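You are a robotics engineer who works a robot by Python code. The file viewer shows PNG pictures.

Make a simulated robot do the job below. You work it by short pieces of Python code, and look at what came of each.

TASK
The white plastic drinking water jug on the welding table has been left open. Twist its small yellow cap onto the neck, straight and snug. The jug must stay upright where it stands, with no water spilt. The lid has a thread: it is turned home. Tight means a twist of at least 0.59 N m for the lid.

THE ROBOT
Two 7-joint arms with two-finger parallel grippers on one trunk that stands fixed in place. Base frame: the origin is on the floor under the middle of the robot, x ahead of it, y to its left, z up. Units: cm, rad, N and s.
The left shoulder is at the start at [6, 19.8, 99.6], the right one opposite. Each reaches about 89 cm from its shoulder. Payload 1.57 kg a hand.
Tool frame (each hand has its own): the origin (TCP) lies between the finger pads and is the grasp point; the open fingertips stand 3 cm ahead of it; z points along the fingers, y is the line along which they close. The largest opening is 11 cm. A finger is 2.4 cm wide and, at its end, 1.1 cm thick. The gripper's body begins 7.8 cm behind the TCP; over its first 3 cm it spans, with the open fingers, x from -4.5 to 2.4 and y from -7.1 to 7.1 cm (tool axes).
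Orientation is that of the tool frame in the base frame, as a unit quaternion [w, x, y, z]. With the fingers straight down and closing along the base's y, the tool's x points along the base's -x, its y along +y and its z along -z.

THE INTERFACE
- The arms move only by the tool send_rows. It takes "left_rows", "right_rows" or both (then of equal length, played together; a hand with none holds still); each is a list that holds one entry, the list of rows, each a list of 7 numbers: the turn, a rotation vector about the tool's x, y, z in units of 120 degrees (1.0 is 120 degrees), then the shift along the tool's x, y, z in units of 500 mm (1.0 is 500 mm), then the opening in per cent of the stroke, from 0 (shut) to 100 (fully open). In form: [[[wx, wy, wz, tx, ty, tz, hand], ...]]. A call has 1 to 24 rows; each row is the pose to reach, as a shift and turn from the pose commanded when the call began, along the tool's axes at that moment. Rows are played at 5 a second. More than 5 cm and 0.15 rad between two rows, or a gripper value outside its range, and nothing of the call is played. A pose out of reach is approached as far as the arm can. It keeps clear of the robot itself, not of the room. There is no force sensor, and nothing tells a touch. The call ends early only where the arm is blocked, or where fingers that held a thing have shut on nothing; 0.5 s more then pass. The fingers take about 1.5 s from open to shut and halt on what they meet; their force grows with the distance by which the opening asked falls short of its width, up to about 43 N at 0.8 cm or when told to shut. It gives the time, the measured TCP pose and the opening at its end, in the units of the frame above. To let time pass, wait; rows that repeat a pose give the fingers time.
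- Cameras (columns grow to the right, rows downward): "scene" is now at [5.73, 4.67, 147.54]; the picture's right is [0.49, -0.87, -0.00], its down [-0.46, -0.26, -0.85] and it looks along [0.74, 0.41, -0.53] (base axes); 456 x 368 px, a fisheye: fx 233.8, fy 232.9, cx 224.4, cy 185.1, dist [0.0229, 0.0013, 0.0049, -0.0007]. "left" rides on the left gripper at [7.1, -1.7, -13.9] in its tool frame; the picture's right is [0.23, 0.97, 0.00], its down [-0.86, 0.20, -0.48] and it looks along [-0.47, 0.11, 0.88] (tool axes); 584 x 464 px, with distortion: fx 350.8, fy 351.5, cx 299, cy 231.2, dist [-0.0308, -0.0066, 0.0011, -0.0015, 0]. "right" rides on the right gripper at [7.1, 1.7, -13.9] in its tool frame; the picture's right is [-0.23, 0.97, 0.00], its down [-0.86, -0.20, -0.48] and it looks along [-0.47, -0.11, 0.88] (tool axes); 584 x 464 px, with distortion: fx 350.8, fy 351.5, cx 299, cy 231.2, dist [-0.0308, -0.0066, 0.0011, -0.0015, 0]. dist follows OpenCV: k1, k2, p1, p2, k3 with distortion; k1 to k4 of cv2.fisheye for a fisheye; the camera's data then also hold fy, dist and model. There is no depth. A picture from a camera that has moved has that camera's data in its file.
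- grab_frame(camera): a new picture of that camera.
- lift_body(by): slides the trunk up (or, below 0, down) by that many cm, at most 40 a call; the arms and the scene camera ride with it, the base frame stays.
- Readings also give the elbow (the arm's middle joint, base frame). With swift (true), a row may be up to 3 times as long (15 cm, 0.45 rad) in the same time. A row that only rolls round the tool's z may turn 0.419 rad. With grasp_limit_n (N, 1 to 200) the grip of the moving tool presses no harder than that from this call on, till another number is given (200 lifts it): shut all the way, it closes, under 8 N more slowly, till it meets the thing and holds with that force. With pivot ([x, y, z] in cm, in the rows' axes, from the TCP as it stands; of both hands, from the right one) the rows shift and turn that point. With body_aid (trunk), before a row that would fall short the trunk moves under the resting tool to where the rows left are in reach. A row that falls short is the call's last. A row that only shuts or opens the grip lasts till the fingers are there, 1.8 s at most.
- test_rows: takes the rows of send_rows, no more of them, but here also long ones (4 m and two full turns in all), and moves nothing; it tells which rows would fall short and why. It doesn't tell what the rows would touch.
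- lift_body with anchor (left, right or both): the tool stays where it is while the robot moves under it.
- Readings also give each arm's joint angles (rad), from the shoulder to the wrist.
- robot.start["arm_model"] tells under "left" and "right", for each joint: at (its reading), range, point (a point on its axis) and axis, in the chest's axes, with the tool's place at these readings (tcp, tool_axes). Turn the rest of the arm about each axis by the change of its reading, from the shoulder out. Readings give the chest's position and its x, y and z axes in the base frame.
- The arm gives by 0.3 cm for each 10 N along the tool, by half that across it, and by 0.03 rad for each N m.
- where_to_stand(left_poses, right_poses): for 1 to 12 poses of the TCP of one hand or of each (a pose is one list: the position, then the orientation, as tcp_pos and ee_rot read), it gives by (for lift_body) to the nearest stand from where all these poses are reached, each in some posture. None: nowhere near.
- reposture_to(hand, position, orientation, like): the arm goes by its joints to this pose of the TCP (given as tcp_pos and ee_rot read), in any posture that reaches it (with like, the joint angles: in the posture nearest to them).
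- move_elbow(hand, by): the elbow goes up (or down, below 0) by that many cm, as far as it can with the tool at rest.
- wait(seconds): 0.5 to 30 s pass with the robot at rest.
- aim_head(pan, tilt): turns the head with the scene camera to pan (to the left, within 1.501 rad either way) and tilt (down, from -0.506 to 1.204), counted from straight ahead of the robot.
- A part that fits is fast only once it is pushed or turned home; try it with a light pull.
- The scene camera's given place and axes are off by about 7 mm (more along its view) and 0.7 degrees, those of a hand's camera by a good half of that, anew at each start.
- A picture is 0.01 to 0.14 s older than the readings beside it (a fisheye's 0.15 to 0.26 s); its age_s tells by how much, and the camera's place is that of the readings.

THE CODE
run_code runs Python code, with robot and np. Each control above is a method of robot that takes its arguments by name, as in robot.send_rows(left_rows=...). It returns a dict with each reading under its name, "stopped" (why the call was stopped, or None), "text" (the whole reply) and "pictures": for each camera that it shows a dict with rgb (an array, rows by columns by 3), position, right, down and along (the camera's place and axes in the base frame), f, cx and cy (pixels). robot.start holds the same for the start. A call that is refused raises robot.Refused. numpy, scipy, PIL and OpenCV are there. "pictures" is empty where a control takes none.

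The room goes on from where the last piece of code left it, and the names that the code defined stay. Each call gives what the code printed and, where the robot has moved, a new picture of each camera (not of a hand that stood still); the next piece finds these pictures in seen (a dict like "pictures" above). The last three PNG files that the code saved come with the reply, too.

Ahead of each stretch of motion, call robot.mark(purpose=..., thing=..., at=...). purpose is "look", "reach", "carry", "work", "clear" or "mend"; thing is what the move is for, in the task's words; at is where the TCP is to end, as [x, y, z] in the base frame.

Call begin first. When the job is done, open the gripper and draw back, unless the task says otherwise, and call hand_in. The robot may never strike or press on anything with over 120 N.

Request:
begin()

```text
The code runs in /workdir/runs/start0.
time: 0.0
left_tcp_pos: [53.0, 21.68, 100.74]
left_ee_rot: [0.0, 0.0, 1.0, 0.0]
left_opening: 11.0
left_joint angles: [-0.398, 0.358, -0.325, 1.428, -0.239, 1.408, 0.133]
left_elbow: [19.34, 25.16, 127.01]
right_tcp_pos: [56.12, -26.09, 97.61]
right_ee_rot: [0.0, 0.0, 1.0, 0.001]
right_opening: 11.01
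right_joint angles: [-0.003, 0.438, 0.044, 1.33, -0.372, 1.4, 0.113]
right_elbow: [22.12, -28.7, 124.25]
trunk travel left (down, up): [-44.4, 14.6]
chest position: [0.19, 0.04, 99.6]
chest axes: [[1.0, 0.0002, -0.0019], [-0.0002, 1.0, 0.0001], [0.0019, -0.0001, 1.0]]
head pan, tilt: [0.508, 0.555]
at 0 s; pictures: scene, right, left
```

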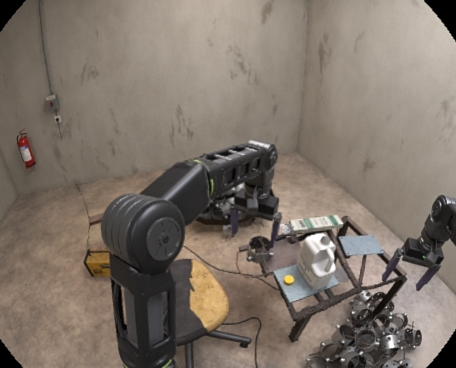

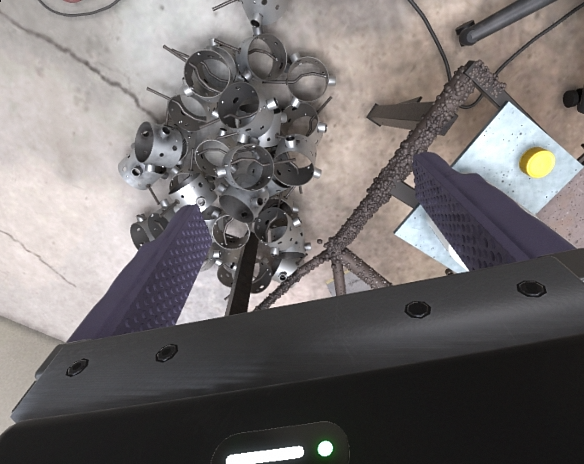

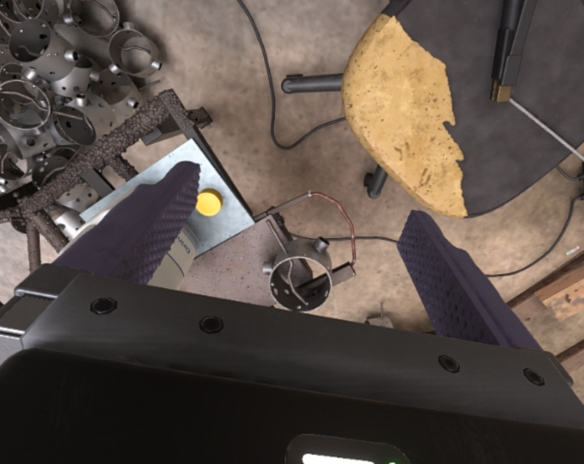

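```python
import cv2, json
from PIL import Image
s=robot.start
print(s.keys())
for k,v in s['pictures'].items():
    print(k,{a:(b if a!='rgb' else b.shape) for a,b in v.items()})
print(s['arm_model'])
def crop(p,box,sc,name):
    im=Image.fromarray(p['rgb']).crop(box); im=im.resize((im.width*sc,im.height*sc),Image.BICUBIC); im.save(name)
crop(s['pictures']['scene'],(240,190,420,340),6,'a.png')
```

```text
dict_keys(['stopped', 'text', 'time', 'left_tcp_pos', 'left_ee_rot', 'left_opening', 'left_joint angles', 'left_elbow', 'right_tcp_pos', 'right_ee_rot', 'right_opening', 'right_joint angles', 'right_elbow', 'trunk travel left (down, up)', 'chest position', 'chest axes', 'head pan, tilt', 'pictures', 'arm_model'])
scene {'position': array([  5.73,   4.67, 147.54]), 'right': array([ 0.4862, -0.8739, -0.0011]), 'down': array([-0.4628, -0.2564, -0.8486]), 'along': array([ 0.7413,  0.4131, -0.5291]), 'f': 233.8, 'cx': 224.4, 'cy': 185.1, 'fy': 232.9, 'dist': array([ 0.0229,  0.0013,  0.0049, -0.0007]), 'model': 'fisheye', 'age_s': 0.171, 'rgb': (368, 456, 3)}
right {'position': array([ 49.03, -24.45, 111.57]), 'right': array([0.228 , 0.9737, 0.0022]), 'down': array([ 0.8551, -0.2014,  0.4777]), 'along': array([ 0.4656, -0.107 , -0.8785]), 'f': 350.8, 'cx': 299.0, 'cy': 231.2, 'fy': 351.5, 'dist': array([-0.0308, -0.0066,  0.0011, -0.0015,  0.    ]), 'model': 'radial', 'age_s': 0.035, 'rgb': (464, 584, 3)}
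left {'position': array([ 45.83,  20.01, 114.72]), 'right': array([-0.2286,  0.9735,  0.    ]), 'down': array([0.8547, 0.2007, 0.4788]), 'along': array([ 0.466 ,  0.1095, -0.8779]), 'f': 350.8, 'cx': 299.0, 'cy': 231.2, 'fy': 351.5, 'dist': array([-0.0308, -0.0066,  0.0011, -0.0015,  0.    ]), 'model': 'radial', 'age_s': 0.045, 'rgb': (464, 584, 3)}
{'left': {'at': [-0.39776, 0.35814, -0.3255, 1.42716, -0.23946, 1.40935, 0.13282], 'range': [[-2.25147, 2.25147], [-1.46608, 2.05949], [-2.56563, 2.56563], [0.03491, 2.56563], [-2.86234, 2.86234], [-1.41372, 1.41372], [-3.00197, 3.00197]], 'point': [[5.84, 14.36, -15.02], [5.81, 19.86, 0.03], [8.78, 21.65, 8.6], [19.11, 25.25, 27.52], [30.26, 24.62, 29.29], [52.56, 21.65, 25.7], [52.58, 21.65, 18.7]], 'axis': [[-0.0018, 0.343, 0.9393], [0.3879, 0.866, -0.3155], [-0.3214, -0.1937, -0.9269], [0.0913, 0.968, -0.234], [-0.9788, 0.1305, 0.1578], [0.1322, 0.9912, 0.0003], [-0.0031, 0.0002, 1.0]], 'slides': [False, False, False, False, False, False, False], 'tcp': [52.63, 21.64, 1.4], 'tool_axes': [[-1.0, -0.0003, -0.0031], [-0.0003, 1.0, -0.0002], [0.0031, -0.0002, -1.0]]}, 'right': {'at': [-0.00384, 0.4386, 0.04416, 1.33046, -0.37228, 1.39993, 0.11345], 'range': [[-2.25147, 2.25147], [-1.46608, 2.05949], [-2.56563, 2.56563], [0.03491, 2.56563], [-2.86234, 2.86234], [-1.41372, 1.41372], [-3.00197, 3.00197]], 'point': [[5.84, -14.33, -15.02], [5.81, -19.83, 0.04], [9.72, -22.68, 7.91], [22.1, -28.65, 24.91], [33.31, -28.71, 26.43], [55.63, -26.17, 22.63], [55.65, -26.16, 15.63]], 'axis': [[0.0018, 0.3428, -0.9394], [-0.0046, 0.9394, 0.3428], [0.423, -0.3088, 0.8519], [-0.0445, 0.9319, 0.3599], [0.9797, 0.1112, -0.1668], [-0.1126, 0.9936, 0.0014], [0.0031, 0.0017, -1.0]], 'slides': [False, False, False, False, False, False, False], 'tcp':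 [55.7, -26.13, -1.67], 'tool_axes': [[-1.0, 0.0006, -0.0031], [0.0006, 1.0, 0.0017], [0.0031, 0.0017, -1.0]]}}
at 0 s; pictures: a.png
```

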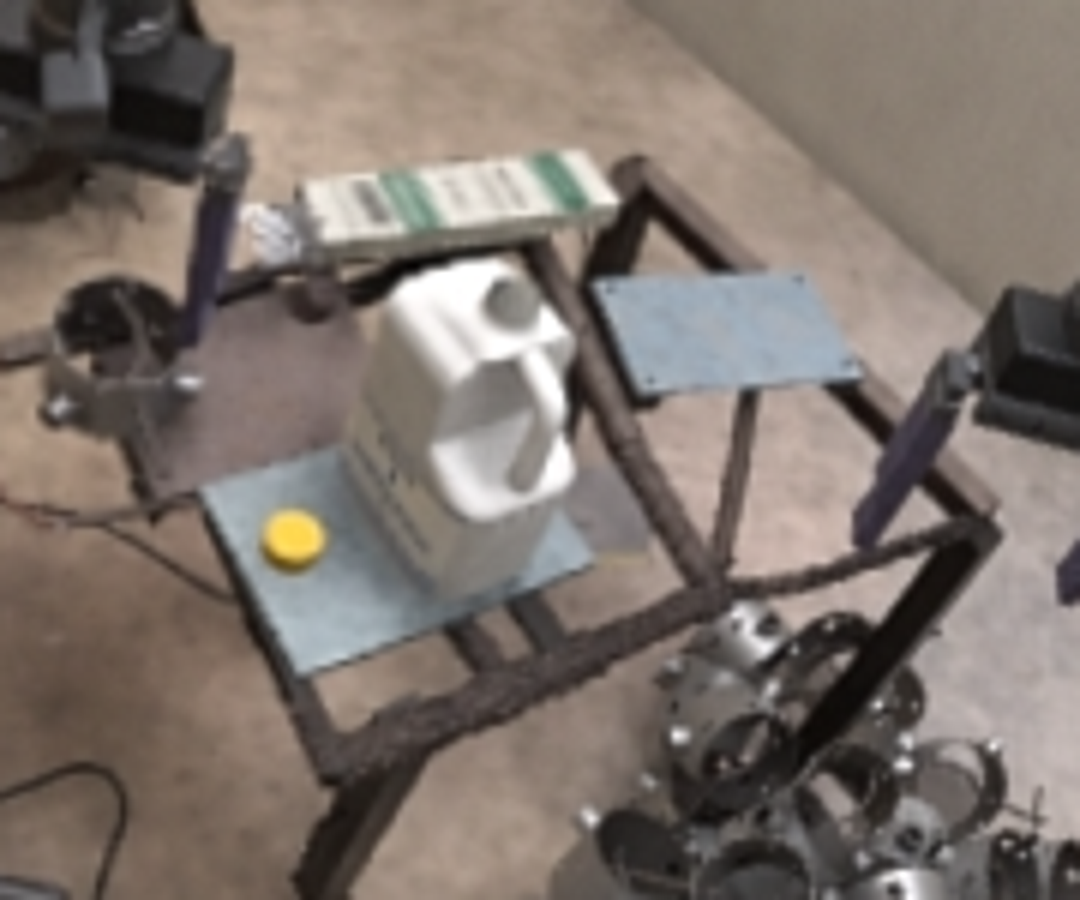

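```python
from scipy.spatial.transform import Rotation as Rot
def Kof(p): return np.array([[p['f'],0,p['cx']],[0,p.get('fy',p['f']),p['cy']],[0,0,1.]])
def Rof(p): return np.array([p['right'],p['down'],p['along']]).T
def ray(p,u,v):
    pt=np.array([[[u,v]]],float)
    if p['model']=='fisheye': n=cv2.fisheye.undistortPoints(pt,Kof(p),np.array(p['dist'],float))[0,0]
    else: n=cv2.undistortPoints(pt,Kof(p),np.array(p['dist'],float))[0,0]
    d=Rof(p)@np.array([n[0],n[1],1]); return np.array(p['position'],float),d/np.linalg.norm(d)
def proj(p,X):
    X=np.atleast_2d(np.array(X,float)); c=(X-p['position'])@Rof(p)
    if p['model']=='fisheye': o=cv2.fisheye.projectPoints(c[None],np.zeros(3),np.zeros(3),Kof(p),np.array(p['dist'],float))[0][0]
    else: o=cv2.projectPoints(c,np.zeros(3),np.zeros(3),Kof(p),np.array(p['dist'],float))[0][:,0]
    return o
def tri(obs):
    A=np.zeros((3,3));b=np.zeros(3);rs=[]
    for p,u,v in obs:
        o,d=ray(p,u,v);M=np.eye(3)-np.outer(d,d);A+=M;b+=M@o;rs.append((o,d))
    X=np.linalg.solve(A,b)
    return X.round(2),[round(float(np.linalg.norm(np.cross(X-o,d))),2) for o,d in rs]
def onz(p,u,v,z):
    o,d=ray(p,u,v);return o+d*(z-o[2])/d[2]
P0=s['pictures']
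def yellow(p):
    h=cv2.cvtColor(p['rgb'],cv2.COLOR_RGB2HSV)
    m=((h[...,0]>20)&(h[...,0]<35)&(h[...,1]>140)&(h[...,2]>110)).astype(np.uint8)
    n,l,st,c=cv2.connectedComponentsWithStats(m)
    return [(st[i].tolist(),c[i].round(1).tolist()) for i in range(1,n) if st[i][4]>25]
for k in P0: print(k,yellow(P0[k]))
crop(P0['right'],(384,60,584,290),5,'a.png')
crop(P0['left'],(60,110,290,310),5,'b.png')
```

```text
scene [([284, 277, 9, 7, 49], [288.2, 279.9])]
right [([520, 148, 25, 26, 211], [528.0, 157.7])]
left [([201, 191, 20, 13, 34], [212.6, 195.1]), ([198, 196, 17, 17, 167], [204.6, 206.0])]
at 0 s; pictures: a.png, b.png
```

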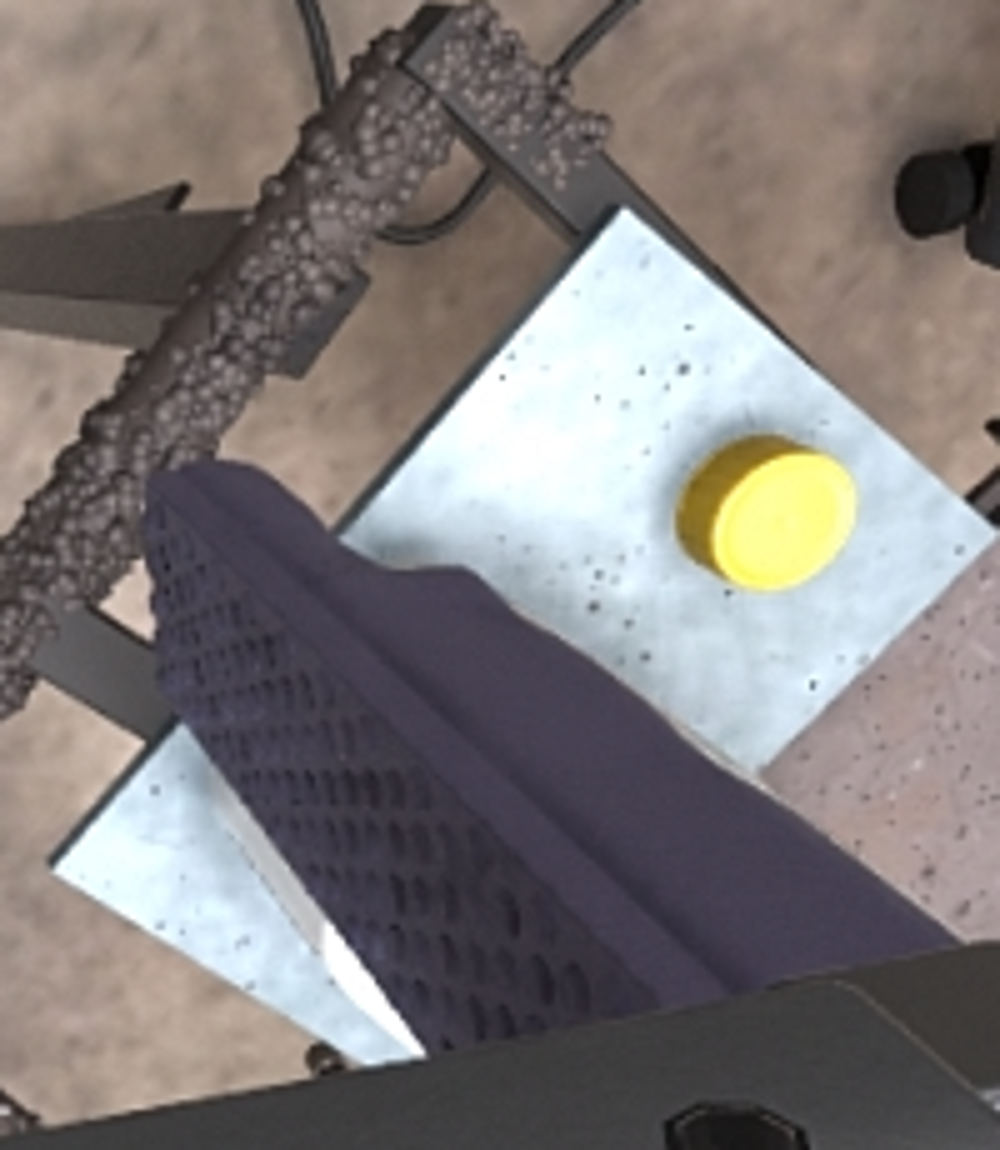

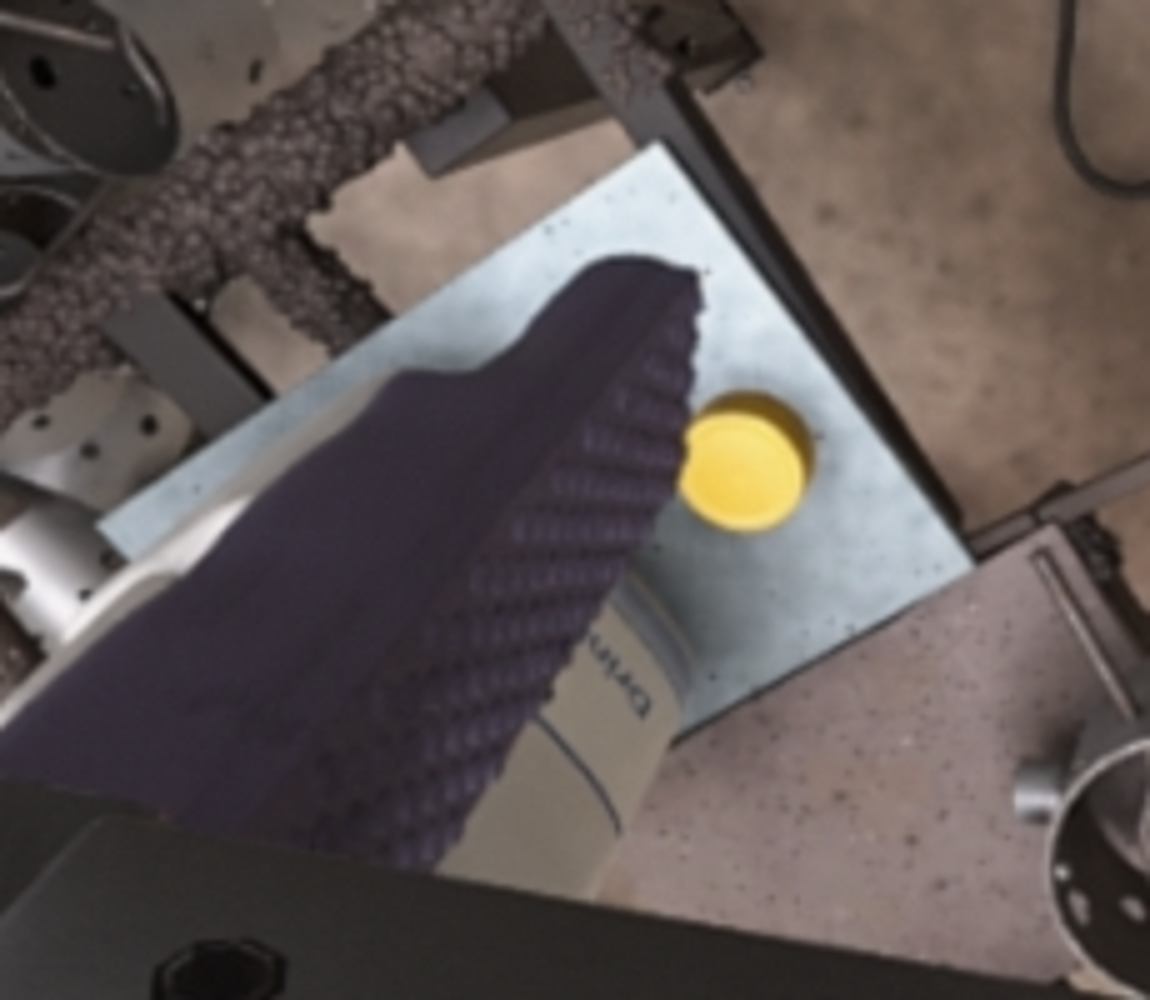

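```python
def cp(x0,y0,sc): return lambda u,v:(x0+(u+.5)/sc-.5,y0+(v+.5)/sc-.5)
S=cp(240,190,6);R_=cp(384,60,5);L_=cp(60,110,5)
sc_,r_,l_=P0['scene'],P0['right'],P0['left']
print('cap top',tri([(sc_,*S(294,533)),(r_,*R_(785,520)),(l_,*L_(743,470))]),tri([(r_,*R_(785,520)),(l_,*L_(743,470))]))
print('corner1',tri([(sc_,*S(303,675)),(r_,*R_(624,208)),(l_,*L_(659,142))]),tri([(r_,*R_(624,208)),(l_,*L_(659,142))]))
print('corner2',tri([(sc_,*S(594,560)),(r_,*R_(52,866)),(l_,*L_(98,523))]),tri([(r_,*R_(52,866)),(l_,*L_(98,523))]))
print('corner3',tri([(sc_,*S(200,488)),(r_,*R_(998,535)),(l_,*L_(974,565))]))
for z in (70,75,80,85):
    print(z,onz(sc_,*S(513,302),z))
```

```text
cap top (array([74.4 ,  9.64, 57.67]), [0.65, 0.2, 0.48]) (array([74.56, 10.07, 57.35]), [0.03, 0.03])
corner1 (array([63.94,  5.07, 55.44]), [0.84, 0.32, 0.56]) (array([64.06,  5.57, 55.19]), [0.03, 0.03])
corner2 (array([ 83.45, -14.6 ,  55.03]), [0.6, 0.29, 0.34]) (array([ 83.51, -14.3 ,  54.87]), [0.06, 0.06])
corner3 (array([77.31, 18.26, 55.64]), [0.7, 0.31, 0.47])
70 [94.11518542 -1.49293334 70.        ]
75 [88.41585698 -1.09552985 75.        ]
80 [82.71652854 -0.69812636 80.        ]
85 [77.0172001  -0.30072286 85.        ]
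at 0 s; pictures: none, as the robot has not moved
```

```python
robot.mark(purpose="look",thing="water jug and yellow cap",at=s['left_tcp_pos'])
r=robot.aim_head(pan=0.0,tilt=0.72)
print(r['text'])
p1=robot.grab_frame(camera='scene')['pictures']['scene']
print({a:b for a,b in p1.items() if a!='rgb'})
c=proj(p1,[80,0,70])[0];print(c)
x0,y0=int(c[0])-50,int(c[1])-50
crop(p1,(x0,y0,x0+100,y0+100),10,'a.png');print(x0,y0)
crop(sc_,(270,215,370,315),10,'b.png')
```

```text
time: 1.3
left_tcp_pos: [52.98, 21.69, 100.77]
left_ee_rot: [-0.001, 0.0, 1.0, 0.0]
left_opening: 11.0
left_joint angles: [-0.398, 0.358, -0.326, 1.426, -0.239, 1.41, 0.133]
left_elbow: [19.34, 25.16, 127.01]
right_tcp_pos: [56.09, -26.08, 97.62]
right_ee_rot: [-0.001, 0.0, 1.0, 0.001]
right_opening: 11.01
right_joint angles: [-0.003, 0.438, 0.044, 1.33, -0.372, 1.401, 0.113]
right_elbow: [22.12, -28.7, 124.25]
trunk travel left (down, up): [-44.4, 14.6]
chest position: [0.19, 0.04, 99.6]
chest axes: [[1.0, 0.0, -0.0019], [0.0, 1.0, 0.0001], [0.0019, -0.0001, 1.0]]
head pan, tilt: [0.003, 0.719]
{'position': array([  6.32,   0.  , 146.01]), 'right': array([ 2.7e-03, -1.0e+00, -1.0e-04]), 'down': array([-0.6602, -0.0017, -0.7511]), 'along': array([ 0.7511,  0.0021, -0.6602]), 'f': 233.8, 'cx': 224.4, 'cy': 185.1, 'fy': 232.9, 'dist': array([ 0.0229,  0.0013,  0.0049, -0.0007]), 'model': 'fisheye', 'age_s': 0.172}
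[224.85670276 203.70770504]
174 153
at 1 s; pictures: scene, a.png, b.png
```

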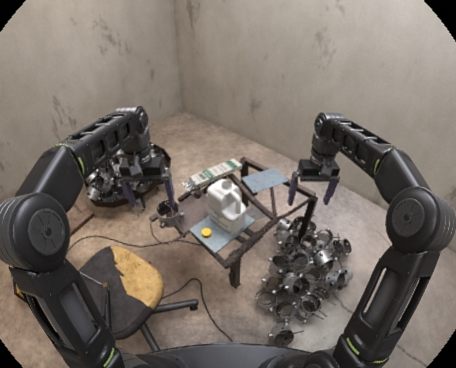

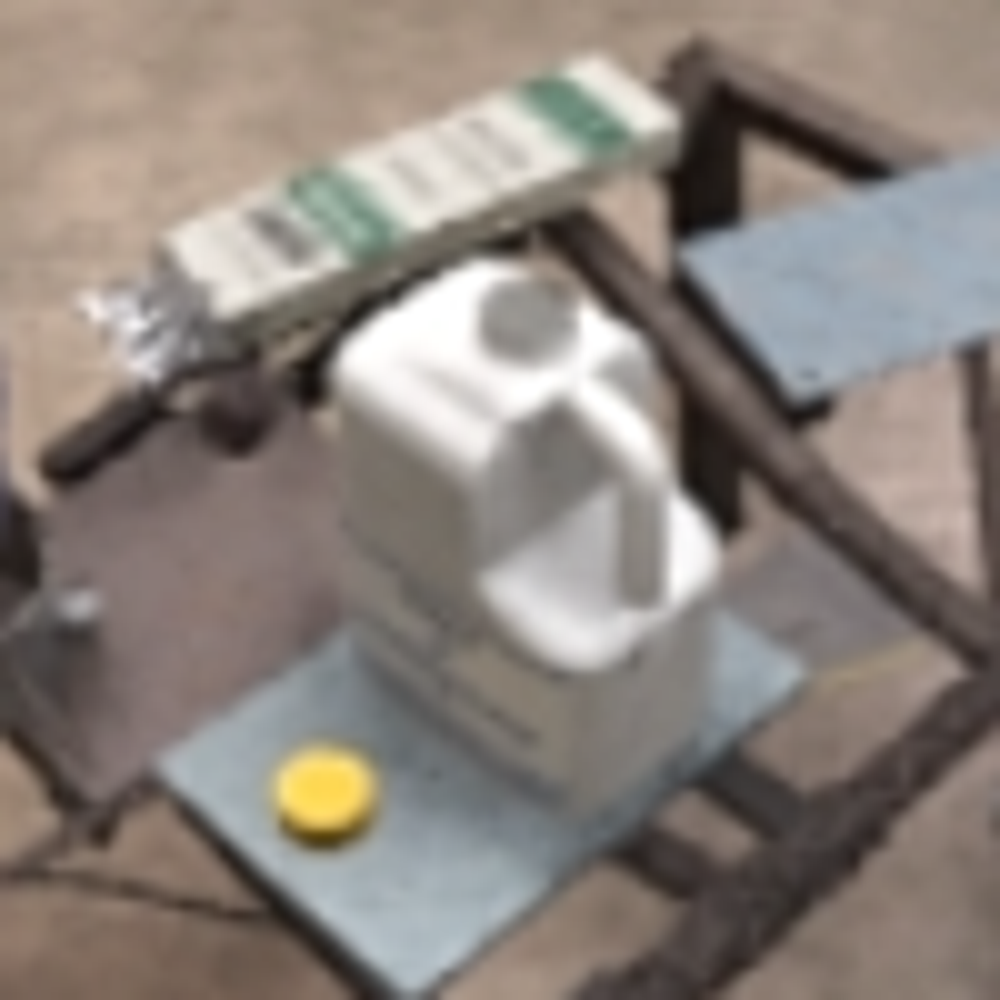

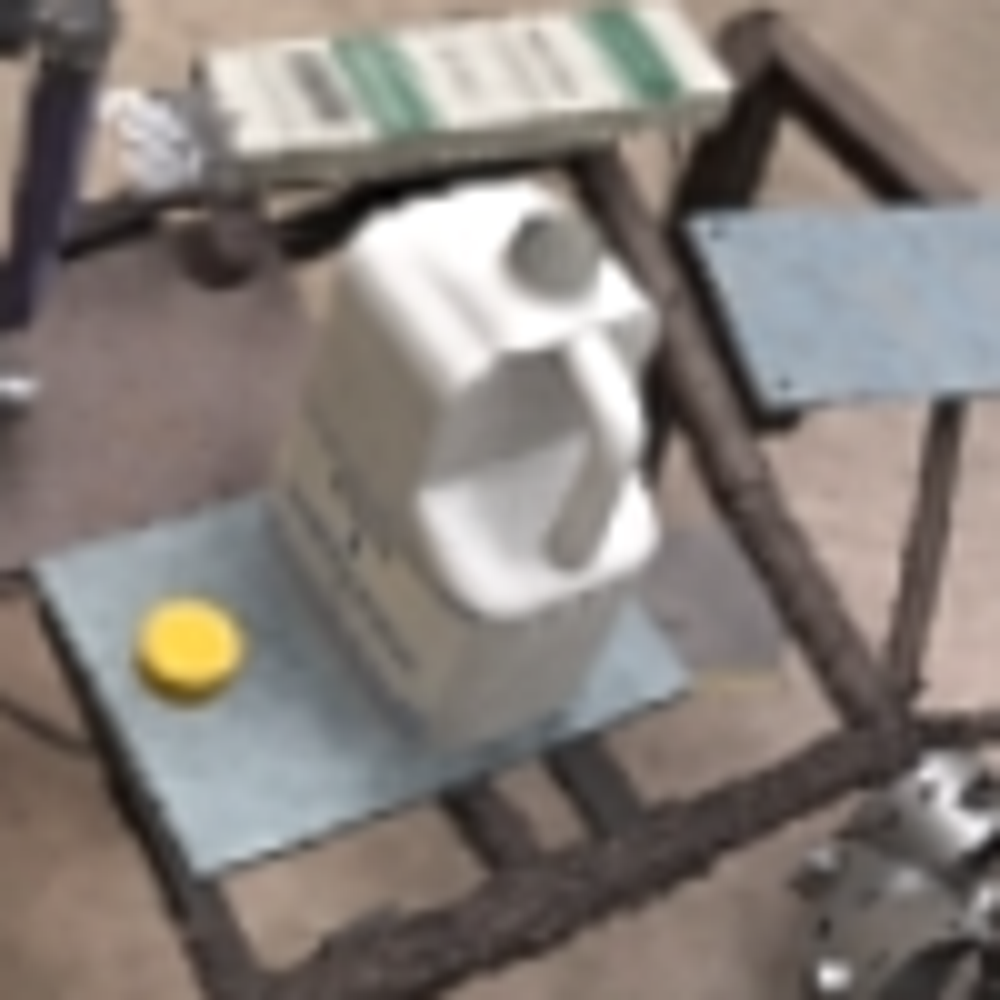

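```python
A=cp(174,153,10);B=cp(270,215,10)
for n,uv in dict(c1=(408,995),c2=(810,675),c3=(155,770),near=(580,825),left=(355,645),right=(705,735),lab1=(380,680),lab2=(545,810)).items(): print(n,onz(p1,*A(*uv),55.2).round(1))
print('cap',onz(p1,*A(324,785),57.35))
print('neck',tri([(p1,*A(528,315)),(sc_,*B(553,255))]),'hb',tri([(p1,*A(640,600)),(sc_,*B(570,560))]),'cap',tri([(p1,*A(324,785)),(sc_,*B(190,642))]))
for z in (80,82,84,86): print(z,onz(p1,*A(528,305),z).round(1))
for z in (70,72,74,76): print(z,onz(p1,*A(640,600),z).round(1),onz(p1,*A(580,672),z).round(1))
AM=s['arm_model']
def fk(side,q,chest=np.array([0.19,0.04,99.6]),full=False):
    m=AM[side];R=np.eye(3);t=np.zeros(3);pts=[];ax=[]
    for i in range(7):
        a=np.array(m['axis'][i]);a=a/np.linalg.norm(a);p=np.array(m['point'][i])
        pts.append(R@p+t);ax.append(R@a)
        Ri=Rot.from_rotvec(a*(q[i]-m['at'][i])).as_matrix()
        t=R@(p-Ri@p)+t;R=R@Ri
    C=np.array([[1,0,-0.0019],[0,1,0],[0.0019,0,1]]).T
    P=C@(R@np.array(m['tcp'])+t)+chest;Rt=C@R@np.array(m['tool_axes']).T
    if full: return P,Rt,[C@p+chest for p in pts],[C@a for a in ax]
    return P,Rt
def ik(side,P,Rt,q0,cz=99.6,it=150,margin=0.03):
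    q=np.array(q0,float);rg=np.array(AM[side]['range']);ch=np.array([0.19,0.04,cz])
    for _ in range(it):
        p,R,pts,ax=fk(side,q,ch,True)
        e=np.r_[(P-p),30*Rot.from_matrix(Rt@R.T).as_rotvec()]
        if np.linalg.norm(e)<0.02:break
        J=np.array([np.r_[np.cross(a,p-o),30*a] for a,o in zip(ax,pts)]).T
        free=np.ones(7,bool)
        for _ in range(3):
            Jf=J*free
            dq=Jf.T@np.linalg.solve(Jf@Jf.T+2*np.eye(6),e)
            bad=((q+dq<rg[:,0]+margin)&(dq<0)&(q<=rg[:,0]+margin+1e-6))|((q+dq>rg[:,1]-margin)&(dq>0)&(q>=rg[:,1]-margin-1e-6))
            if not (bad&free).any():break
            free&=~bad
        dq*=min(1,0.2/max(1e-9,abs(dq).max()))
        q=np.clip(q+dq,rg[:,0]+margin,rg[:,1]-margin)
    return q,np.linalg.norm(e),pts[3]
print(fk('left',s['left_joint angles']))
def ori(head,tilt,up=False):
    # heading deg, tilt from straight down deg; up: camera on top
    R=Rot.from_euler('z',head,degrees=True)*Rot.from_euler('y',-tilt,degrees=True)*Rot.from_euler('y',180,degrees=True)
    if up:R=R*Rot.from_euler('z',180,degrees=True)
    return R.as_matrix()
def quat(R):
    q=Rot.from_matrix(R).as_quat();return [q[3],q[0],q[1],q[2]]
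def mat(q): return Rot.from_quat([q[1],q[2],q[3],q[0]]).as_matrix()
print(ori(0,60).round(2))
```

```text
c1 [63.6  4.7 55.2]
c2 [ 82.7 -15.1  55.2]
c3 [76.4 17.5 55.2]
near [73.3 -3.2 55.2]
left [84.7  8.1 55.2]
right [78.8 -9.5 55.2]
lab1 [82.4  6.7 55.2]
lab2 [74.2 -1.6 55.2]
cap [74.00797779  8.94787658 57.35      ]
neck (array([83.22, -0.65, 79.24]), [0.16, 0.16]) hb (array([73.4 , -5.42, 71.84]), [0.34, 0.34]) cap (array([74.25,  8.96, 57.33]), [0.18, 0.18])
80 [82.8 -0.6 80. ]
82 [80.5 -0.6 82. ]
84 [78.1 -0.6 84. ]
86 [75.8 -0.6 86. ]
70 [74.6 -5.5 70. ] [70.5 -2.8 70. ]
72 [72.8 -5.4 72. ] [68.8 -2.8 72. ]
74 [71.  -5.3 74. ] [67.1 -2.7 74. ]
76 [69.2 -5.1 76. ] [65.4 -2.6 76. ]
(array([ 52.83245449,  21.63023895, 100.88624804]), array([[-1.00000468e+00,  2.87237643e-04,  1.96479380e-03],
       [ 2.85955930e-04,  9.99999555e-01, -9.69448401e-04],
       [-1.96513191e-03, -9.67953010e-04, -1.00000423e+00]]))
[[-0.5   0.    0.87]
 [ 0.    1.    0.  ]
 [-0.87  0.   -0.5 ]]
at 1 s; pictures: none, as the robot has not moved
```

```python
from scipy.spatial.transform import Slerp
cmd={h:[np.array(s[h+'_tcp_pos'],float),mat(s[h+'_ee_rot']),11.0] for h in ('left','right')}
def torows(h,poses,base=None):
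    P,R,_=base or cmd[h]
    return [[float(x) for x in np.r_[Rot.from_matrix(R.T@Ri).as_rotvec()/np.radians(120),R.T@(np.array(Pi)-P)/50,np.clip(o/11*100,0,100)]] for Pi,Ri,o in poses]
def ease(n):
    t=np.arange(1,n+1)/n;return 0.35*t+0.65*(0.5-0.5*np.cos(np.pi*t))
def path(h,P,R,o,n,via=(),base=None):
    P0_,R0,o0=base or cmd[h]
    sl=Slerp([0,1],Rot.from_matrix([R0,R]));out=[]
    for t in np.clip(ease(n),0,1):
        c=[np.array(x,float) for x in [P0_,*via,P]]
        while len(c)>1:c=[a*(1-t)+b*t for a,b in zip(c,c[1:])]
        out.append((c[0],sl(t).as_matrix(),o0+(o-o0)*t))
    return out
LOG=[]
def err(r,h):
    P,R,_=cmd[h];return (np.array(r[h+'_tcp_pos'])-P).round(2),Rot.from_matrix(mat(r[h+'_ee_rot'])@R.T).as_rotvec().round(4)
def send(left=None,right=None,**kw):
    a={}
    if left:a['left_rows']=[torows('left',left)]
    if right:a['right_rows']=[torows('right',right)]
    r=robot.send_rows(**a,**kw)
    if left:cmd['left']=list(left[-1])
    if right:cmd['right']=list(right[-1])
    LOG.append(r)
    print('t',r['time'],'stopped',r['stopped'],'chest',r['chest position'])
    for h in cmd:print(h,r[h+'_tcp_pos'],r[h+'_opening'],'err',*err(r,h),r[h+'_joint angles'])
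    return r
def test(h,poses):
    print(robot.test_rows(**{h+'_rows':[torows(h,poses)]})['text'])
def hd(a):return np.array([np.cos(np.radians(a)),np.sin(np.radians(a)),0])
cap=np.array([74.5,10,58]);neck=np.array([82.5,0,82.])
L=[([61,17,84],ori(-25,40),9),(cap-1.5*hd(-25),ori(-25,60),7),([70,8,84],ori(0,60),7)]+[(neck-1.5*hd(a),ori(a,60),5) for a in (20,10,0,-10,-20,-30,-40,-50,-55,-60)]
test('left',L)
Rr=[([62,-20,86],ori(40,45),9),([70,-11.5,74],ori(45,80),7),([75.5,-6,73],ori(45,80),7)]
test('right',Rr)
for cz in (99.6,90,80):
    q=s['left_joint angles'];print(cz)
    for P,R,o in L:
        q,e,el=ik('left',np.array(P),R,q,cz);print(q.round(2),round(e,2),el.round(0))
```

```text
every row is in reach
every row is in reach
99.6
[ 0.13  0.42  0.08  1.99 -0.01  0.11 -0.61] 0.0 [ 22.  31. 124.]
[ 0.56  1.53  0.53  1.25 -0.59 -0.32 -0.71] 0.0 [33. 33. 93.]
[ 0.06  0.8   0.34  1.84  0.7  -0.74 -1.  ] 0.0 [ 31.  27. 117.]
[-0.27  1.42  0.34  0.8   1.23 -0.96 -1.45] 0.0 [ 36.  12. 104.]
[-0.2   1.28  0.32  1.03  1.12 -0.79 -1.4 ] 0.0 [ 36.  15. 107.]
[-0.13  1.2   0.3   1.16  1.01 -0.62 -1.37] 0.02 [ 36.  18. 109.]
[-0.06  1.15  0.3   1.22  0.88 -0.43 -1.37] 0.01 [ 35.  21. 110.]
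[ 0.01  1.13  0.31  1.22  0.76 -0.22 -1.39] 0.01 [ 35.  23. 109.]
[ 0.07  1.14  0.31  1.15  0.68  0.01 -1.44] 0.0 [ 35.  24. 109.]
[ 0.09  1.18  0.28  1.01  0.63  0.27 -1.48] 0.0 [ 36.  24. 107.]
[ 0.08  1.28  0.24  0.77  0.57  0.56 -1.48] 0.01 [ 36.  23. 104.]
[ 0.07  1.38  0.22  0.55  0.53  0.75 -1.46] 0.01 [ 37.  22. 101.]
[ 0.03  1.58  0.12  0.14  0.56  1.01 -1.4 ] 0.71 [37. 20. 98.]
90
[-0.14  0.25 -0.14  1.92  0.04  0.35 -0.56] 0.01 [ 17.  29. 118.]
[ 0.56  1.27  0.57  1.5  -0.23 -0.32 -0.95] 0.0 [33. 35. 91.]
[-0.02  0.6   0.34  1.83  1.02 -0.64 -1.25] 0.0 [ 26.  26. 113.]
[-0.32  1.26  0.33  0.81  1.39 -1.   -1.61] 0.0 [ 34.  12. 100.]
[-0.24  1.13  0.33  1.04  1.33 -0.82 -1.6 ] 0.0 [ 34.  16. 102.]
[-0.17  1.04  0.34  1.17  1.28 -0.63 -1.64] 0.0 [ 34.  19. 104.]
[-0.09  0.99  0.35  1.23  1.28 -0.44 -1.75] 0.0 [ 33.  21. 104.]
[-0.02  0.97  0.36  1.22  1.49 -0.24 -2.08] 0.01 [ 33.  23. 104.]
[ 0.21  1.07  0.71  1.16  1.89 -0.29 -2.85] 0.01 [ 34.  28. 100.]
[ 0.41  1.19  1.04  1.2   1.69 -0.4  -2.97] 4.19 [34. 32. 93.]
[ 0.49  1.14  1.04  1.27  1.67 -0.32 -2.97] 10.74 [33. 35. 93.]
[ 0.53  1.11  1.04  1.3   1.66 -0.28 -2.97] 14.15 [32. 36. 94.]
[ 0.57  1.08  1.04  1.33  1.64 -0.24 -2.97] 17.2 [32. 37. 94.]
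80
[-0.31  0.15 -0.22  1.75 -0.05  0.62 -0.42] 0.0 [ 14.  29. 109.]
[ 0.49  1.    0.56  1.65  0.01 -0.27 -0.99] 0.0 [31. 35. 89.]
[-0.3   0.43  0.09  1.72  1.51 -0.52 -1.64] 0.0 [ 21.  24. 107.]
[-0.46  1.19  0.14  0.63  1.74 -1.01 -1.88] 0.01 [33. 10. 92.]
[-0.4   1.02  0.15  0.91  1.71 -0.81 -1.87] 0.0 [32. 14. 96.]
[-0.31  0.92  0.19  1.05  1.71 -0.63 -1.97] 0.0 [31. 17. 98.]
[-0.2   0.87  0.28  1.12  1.79 -0.48 -2.2 ] 0.0 [31. 20. 98.]
[-0.03  0.88  0.48  1.12  1.97 -0.41 -2.59] 0.01 [32. 24. 97.]
[ 0.24  1.06  1.01  1.05  1.86 -0.57 -2.97] 0.02 [34. 28. 91.]
[ 0.43  1.24  1.41  1.15  1.51 -0.71 -2.97] 4.92 [33. 31. 89.]
[ 0.52  1.22  1.41  1.23  1.52 -0.64 -2.97] 10.43 [32. 34. 89.]
[ 0.56  1.2   1.41  1.27  1.53 -0.61 -2.97] 13.32 [32. 35. 89.]
[ 0.6   1.19  1.41  1.3   1.53 -0.57 -2.97] 16.4 [31. 36. 90.]
at 1 s; pictures: scene
```

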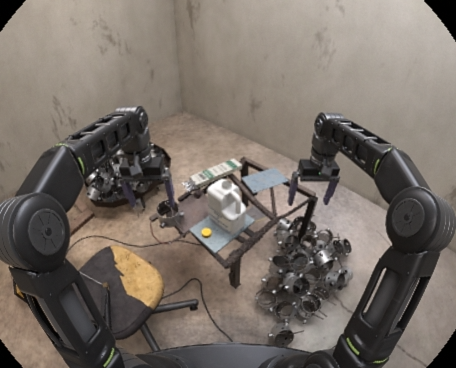

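```python
Lp=path('left',[60,17,81],ori(-25,52),9.0,12)
Rp=path('right',[62,-20,84],ori(43,56),9.0,12)
test('left',Lp);test('right',Rp)
robot.mark(purpose="reach",thing="yellow cap (left hand) and jug handle (right hand)",at=[60,17,81])
r=send(Lp,Rp)
```

```text
every row is in reach
every row is in reach
t 5.3 stopped None chest [0.17, 0.02, 99.6]
left [59.96, 16.76, 81.16] 8.91 err [-0.04 -0.24  0.16] [ 0.004   0.0051 -0.0066] [0.606, 0.52, 0.492, 2.15, -0.216, -0.239, -0.627]
right [61.96, -20.04, 84.2] 8.9 err [-0.04 -0.04  0.2 ] [-0.0035 -0.0023  0.0033] [1.028, 0.686, 0.873, 1.902, 0.342, 0.258, -1.616]
at 5 s; pictures: scene, right, left
```

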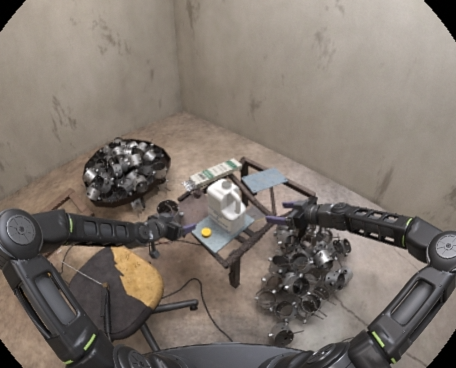

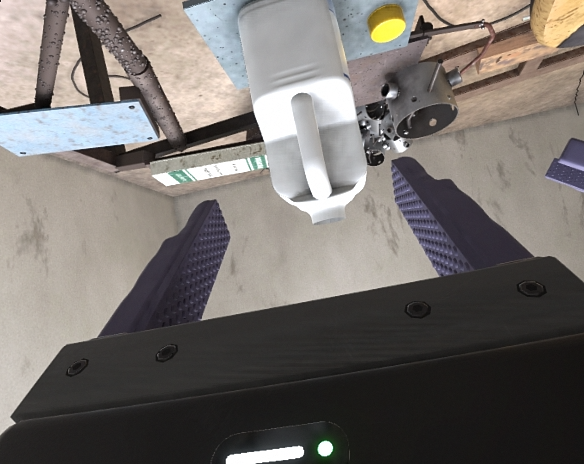

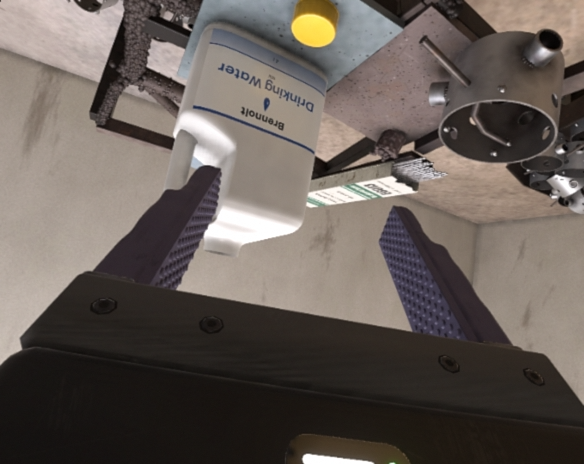

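```python
P1=dict(seen)
def virt(p,T,span,name=None,W=900,H=900):
    o=np.array(p['position'],float);d=np.array(T,float)-o;D=np.linalg.norm(d);d/=D
    rt=np.cross(d,[0,0,1]);rt/=np.linalg.norm(rt);dn=np.cross(d,rt);f=W*D/span
    v=dict(position=o,right=rt,down=dn,along=d,f=f,fy=f,cx=W/2,cy=H/2,dist=np.zeros(5),model='radial')
    uu,vv=np.meshgrid(np.arange(W),np.arange(H))
    X=o+(uu.reshape(-1,1)-W/2)/f*rt+(vv.reshape(-1,1)-H/2)/f*dn+d
    m=proj(p,X).reshape(H,W,2).astype(np.float32)
    v['rgb']=cv2.remap(p['rgb'],m[...,0],m[...,1],cv2.INTER_CUBIC);v['src']=p
    if name:Image.fromarray(v['rgb']).save(name)
    return v
vl=virt(P1['left'],[80,0,70],36,'a.png');vr=virt(P1['right'],[78,0,70],36,'b.png')
```

```text
at 5 s; pictures: a.png, b.png
```

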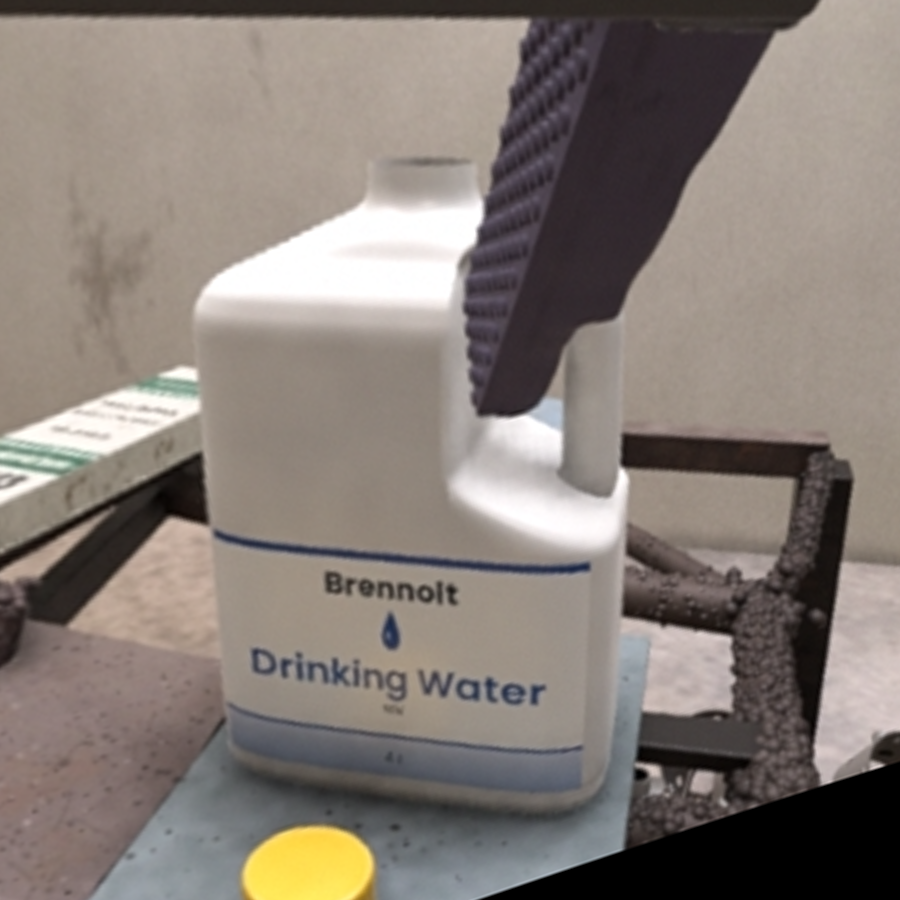

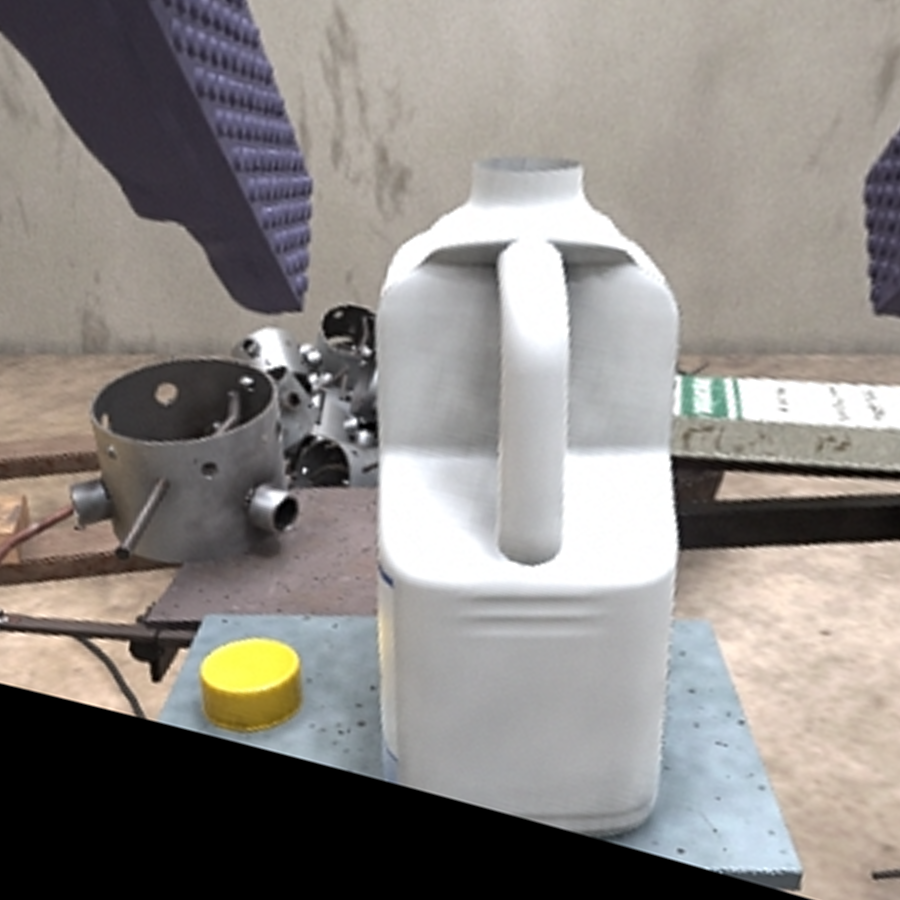

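```python
print('neck',tri([(vl,423,162),(vr,527,164)]))
print('handle base',tri([(vl,588,482),(vr,531,548)]))
print('cap',tri([(vl,308,872),(vr,250,665)]),tri([(vl,308,872),(vr,250,665),(r_,*R_(785,520)),(l_,*L_(743,470))]))
def xy2(o1,o2):
    (a,d),(b,e)=ray(*o1),ray(*o2);t=np.linalg.solve(np.array([d[:2],-e[:2]]).T,(b-a)[:2]);return (a+d*t[0]).round(2),(b+e*t[1]).round(2)
print('handle mid',xy2((vl,592,400),(vr,533,450)),xy2((vl,594,345),(vr,534,380)))
print('label line',[onz(vl,u,v,66.) .round(1) for u,v in((216,535),(590,567))])
N=tri([(vl,423,162),(vr,527,164)])[0]
a=virt(P1['left'],N,10,W=600,H=600);b=virt(P1['right'],N,10,W=600,H=600)
Image.fromarray(np.hstack([a['rgb'],b['rgb']])).save('a.png')
c=virt(P1['left'],[74.5,10,57],10,W=600,H=600);d=virt(P1['right'],[74.5,10,57],10,W=600,H=600)
Image.fromarray(np.hstack([c['rgb'],d['rgb']])).save('b.png')
```

```text
neck (array([82.07, -0.1 , 80.93]), [0.1, 0.1])
handle base (array([77.33, -5.15, 68.09]), [0.36, 0.36])
cap (array([74.09,  9.48, 57.65]), [0.21, 0.21]) (array([74.33,  9.79, 57.55]), [0.37, 0.33, 0.17, 0.33])
handle mid (array([77.33, -4.99, 71.97]), array([77.33, -4.99, 71.58])) (array([77.32, -4.95, 74.22]), array([77.32, -4.95, 74.22]))
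label line [array([85.8,  7.9, 66. ]), array([75. , -3.3, 66. ])]
at 5 s; pictures: a.png, b.png
```

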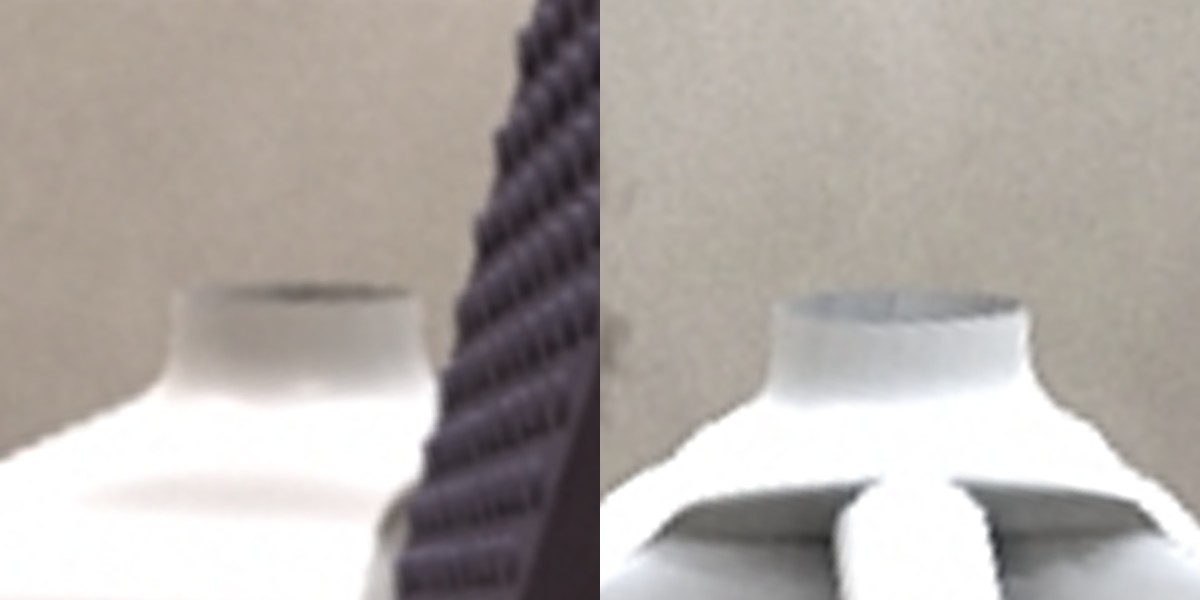

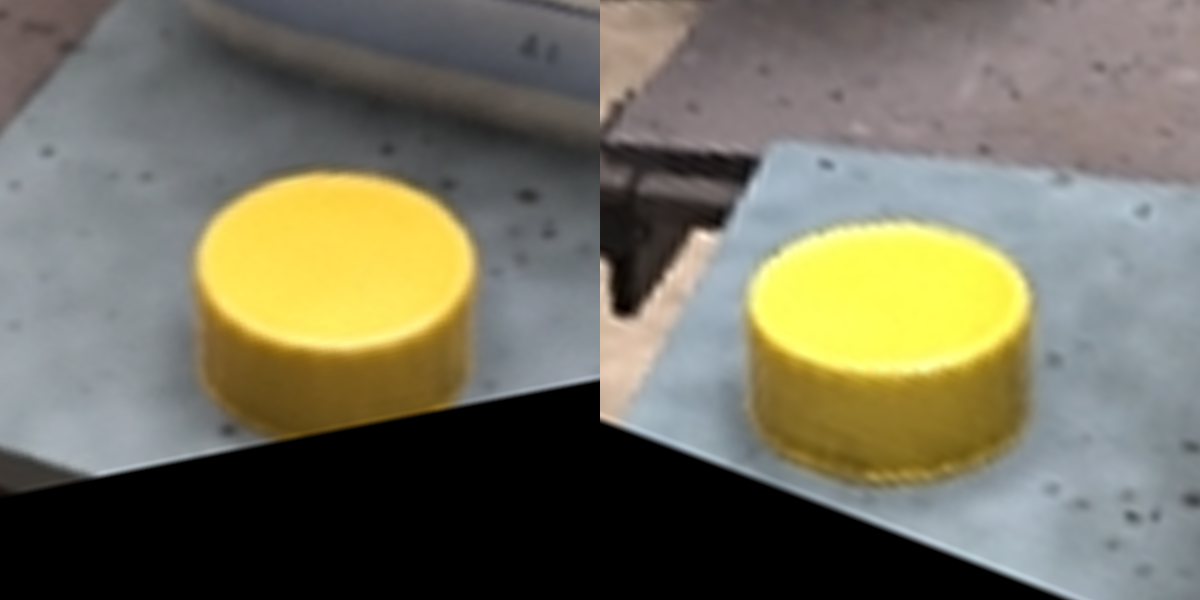

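```python
tip=tri([(l_,501,92),(P1['scene'],106,285)]);print('holder on stool',tip)
assert tip[0][2]<56
def grip(C,head,tilt,ahead): return np.array(C,float)-ahead*hd(head)
RL=ori(-25,60);RR=ori(46,80)
GL=grip([74.3,9.8,58.1],-25,60,1.5);GR=grip([77.3,-5,72.0],46,80,1.0)
Lp=path('left',GL-6.5*RL[:,2],RL,7.5,10,via=[GL-13*RL[:,2]+[0,0,2]])
Rp=path('right',GR-6.5*RR[:,2],RR,6.0,10,via=[GR-12*RR[:,2]])
test('left',Lp);test('right',Rp)
robot.mark(purpose="reach",thing="yellow cap (left hand) and jug handle (right hand)",at=list(Lp[-1][0]))
r=send(Lp,Rp)
```

```text
holder on stool (array([44.99, 54.85, 51.18]), [0.7, 0.7])
every row is in reach
every row is in reach
t 7.9 stopped None chest [0.23, 0.03, 99.59]
left [67.62, 12.88, 61.28] 7.42 err [-0.22  0.07 -0.07] [0.0031 0.0019 0.0002] [0.616, 1.3, 0.438, 1.616, -0.52, -0.485, -0.707]
right [72.0, -10.48, 73.25] 5.97 err [-0.16 -0.16  0.12] [-0.0015 -0.0027  0.0027] [0.967, 1.621, 1.112, 1.37, 0.122, 0.291, -2.054]
at 8 s; pictures: scene, right, left
```

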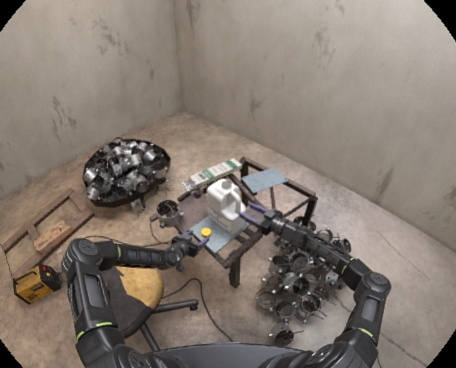

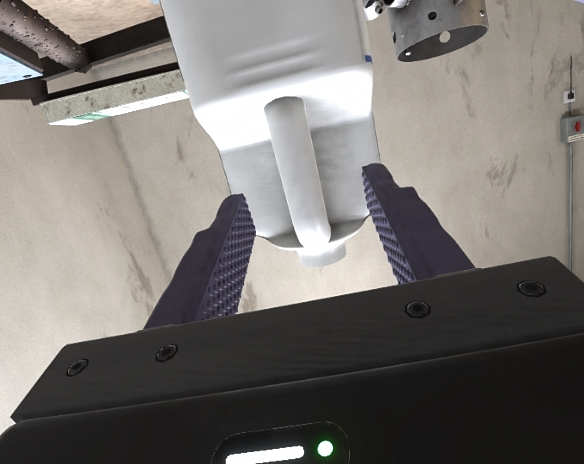

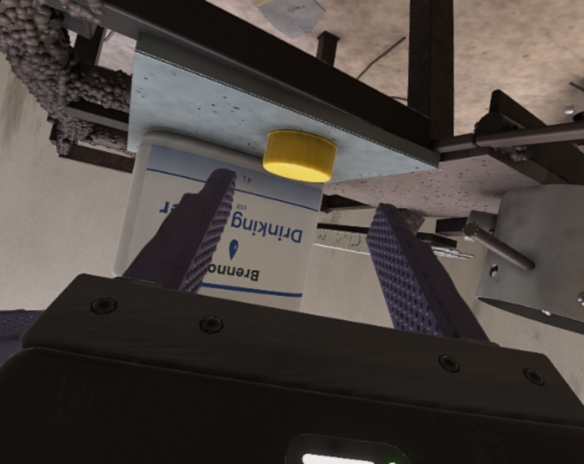

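```python
P2=dict(seen);r1=LOG[0];r2=LOG[1]
def tool(r,h): return np.array(r[h+'_tcp_pos'],float),mat(r[h+'_ee_rot']),r[h+'_opening']
TIPB={}
for h,nm in (('left','a.png'),('right','b.png')):
    rows=[]
    for sg in (-1,1):
        row=[]
        for i,(PP,rr) in enumerate(((P0,s),(P1,r1),(P2,r2))):
            P,R,o=tool(rr,h);p=PP[h]
            pts=proj(p,[P+R@[x,sg*o/2,3] for x in (1.2,0,-1.2)])
            x0,y0=int(pts[1][0])-25,int(pts[1][1])-25;TIPB[h,sg,i]=(x0,y0)
            im=np.array(Image.fromarray(p['rgb']).crop((x0,y0,x0+50,y0+50)).resize((400,400),Image.BICUBIC))
            im=(255*(im/255.)**0.6).astype(np.uint8)
            for u,v in pts:cv2.circle(im,(int((u-x0+.5)*8),int((v-y0+.5)*8)),3,(255,0,0),-1)
            row.append(im)
        rows.append(np.hstack(row))
    Image.fromarray(np.vstack(rows)).save(nm)
vl2=virt(P2['left'],[74.3,9.8,57],16,W=700,H=700);vr2=virt(P2['right'],[77.3,-5,73],16,W=700,H=700)
Image.fromarray(np.hstack([vl2['rgb'],vr2['rgb']])).save('c.png')
for h in cmd:
    for PP,rr in ((P0,s),(P1,r1),(P2,r2)):
        P,R,o=tool(rr,h);print(h,(R.T@(PP[h]['position']-P)).round(2),(R.T@PP[h]['along']).round(4))
```

```text
left [  7.17  -1.67 -13.98] [-0.466   0.1095  0.8779]
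left [  7.06  -1.75 -13.93] [-0.4682  0.1119  0.8765]
left [  7.03  -1.81 -14.  ] [-0.4673  0.1087  0.8775]
right [  7.09   1.67 -13.96] [-0.4656 -0.1088  0.8783]
right [  7.24   1.72 -13.96] [-0.467  -0.1099  0.8775]
right [  7.11   1.74 -13.93] [-0.4638 -0.1112  0.8789]
at 8 s; pictures: a.png, b.png, c.png
```

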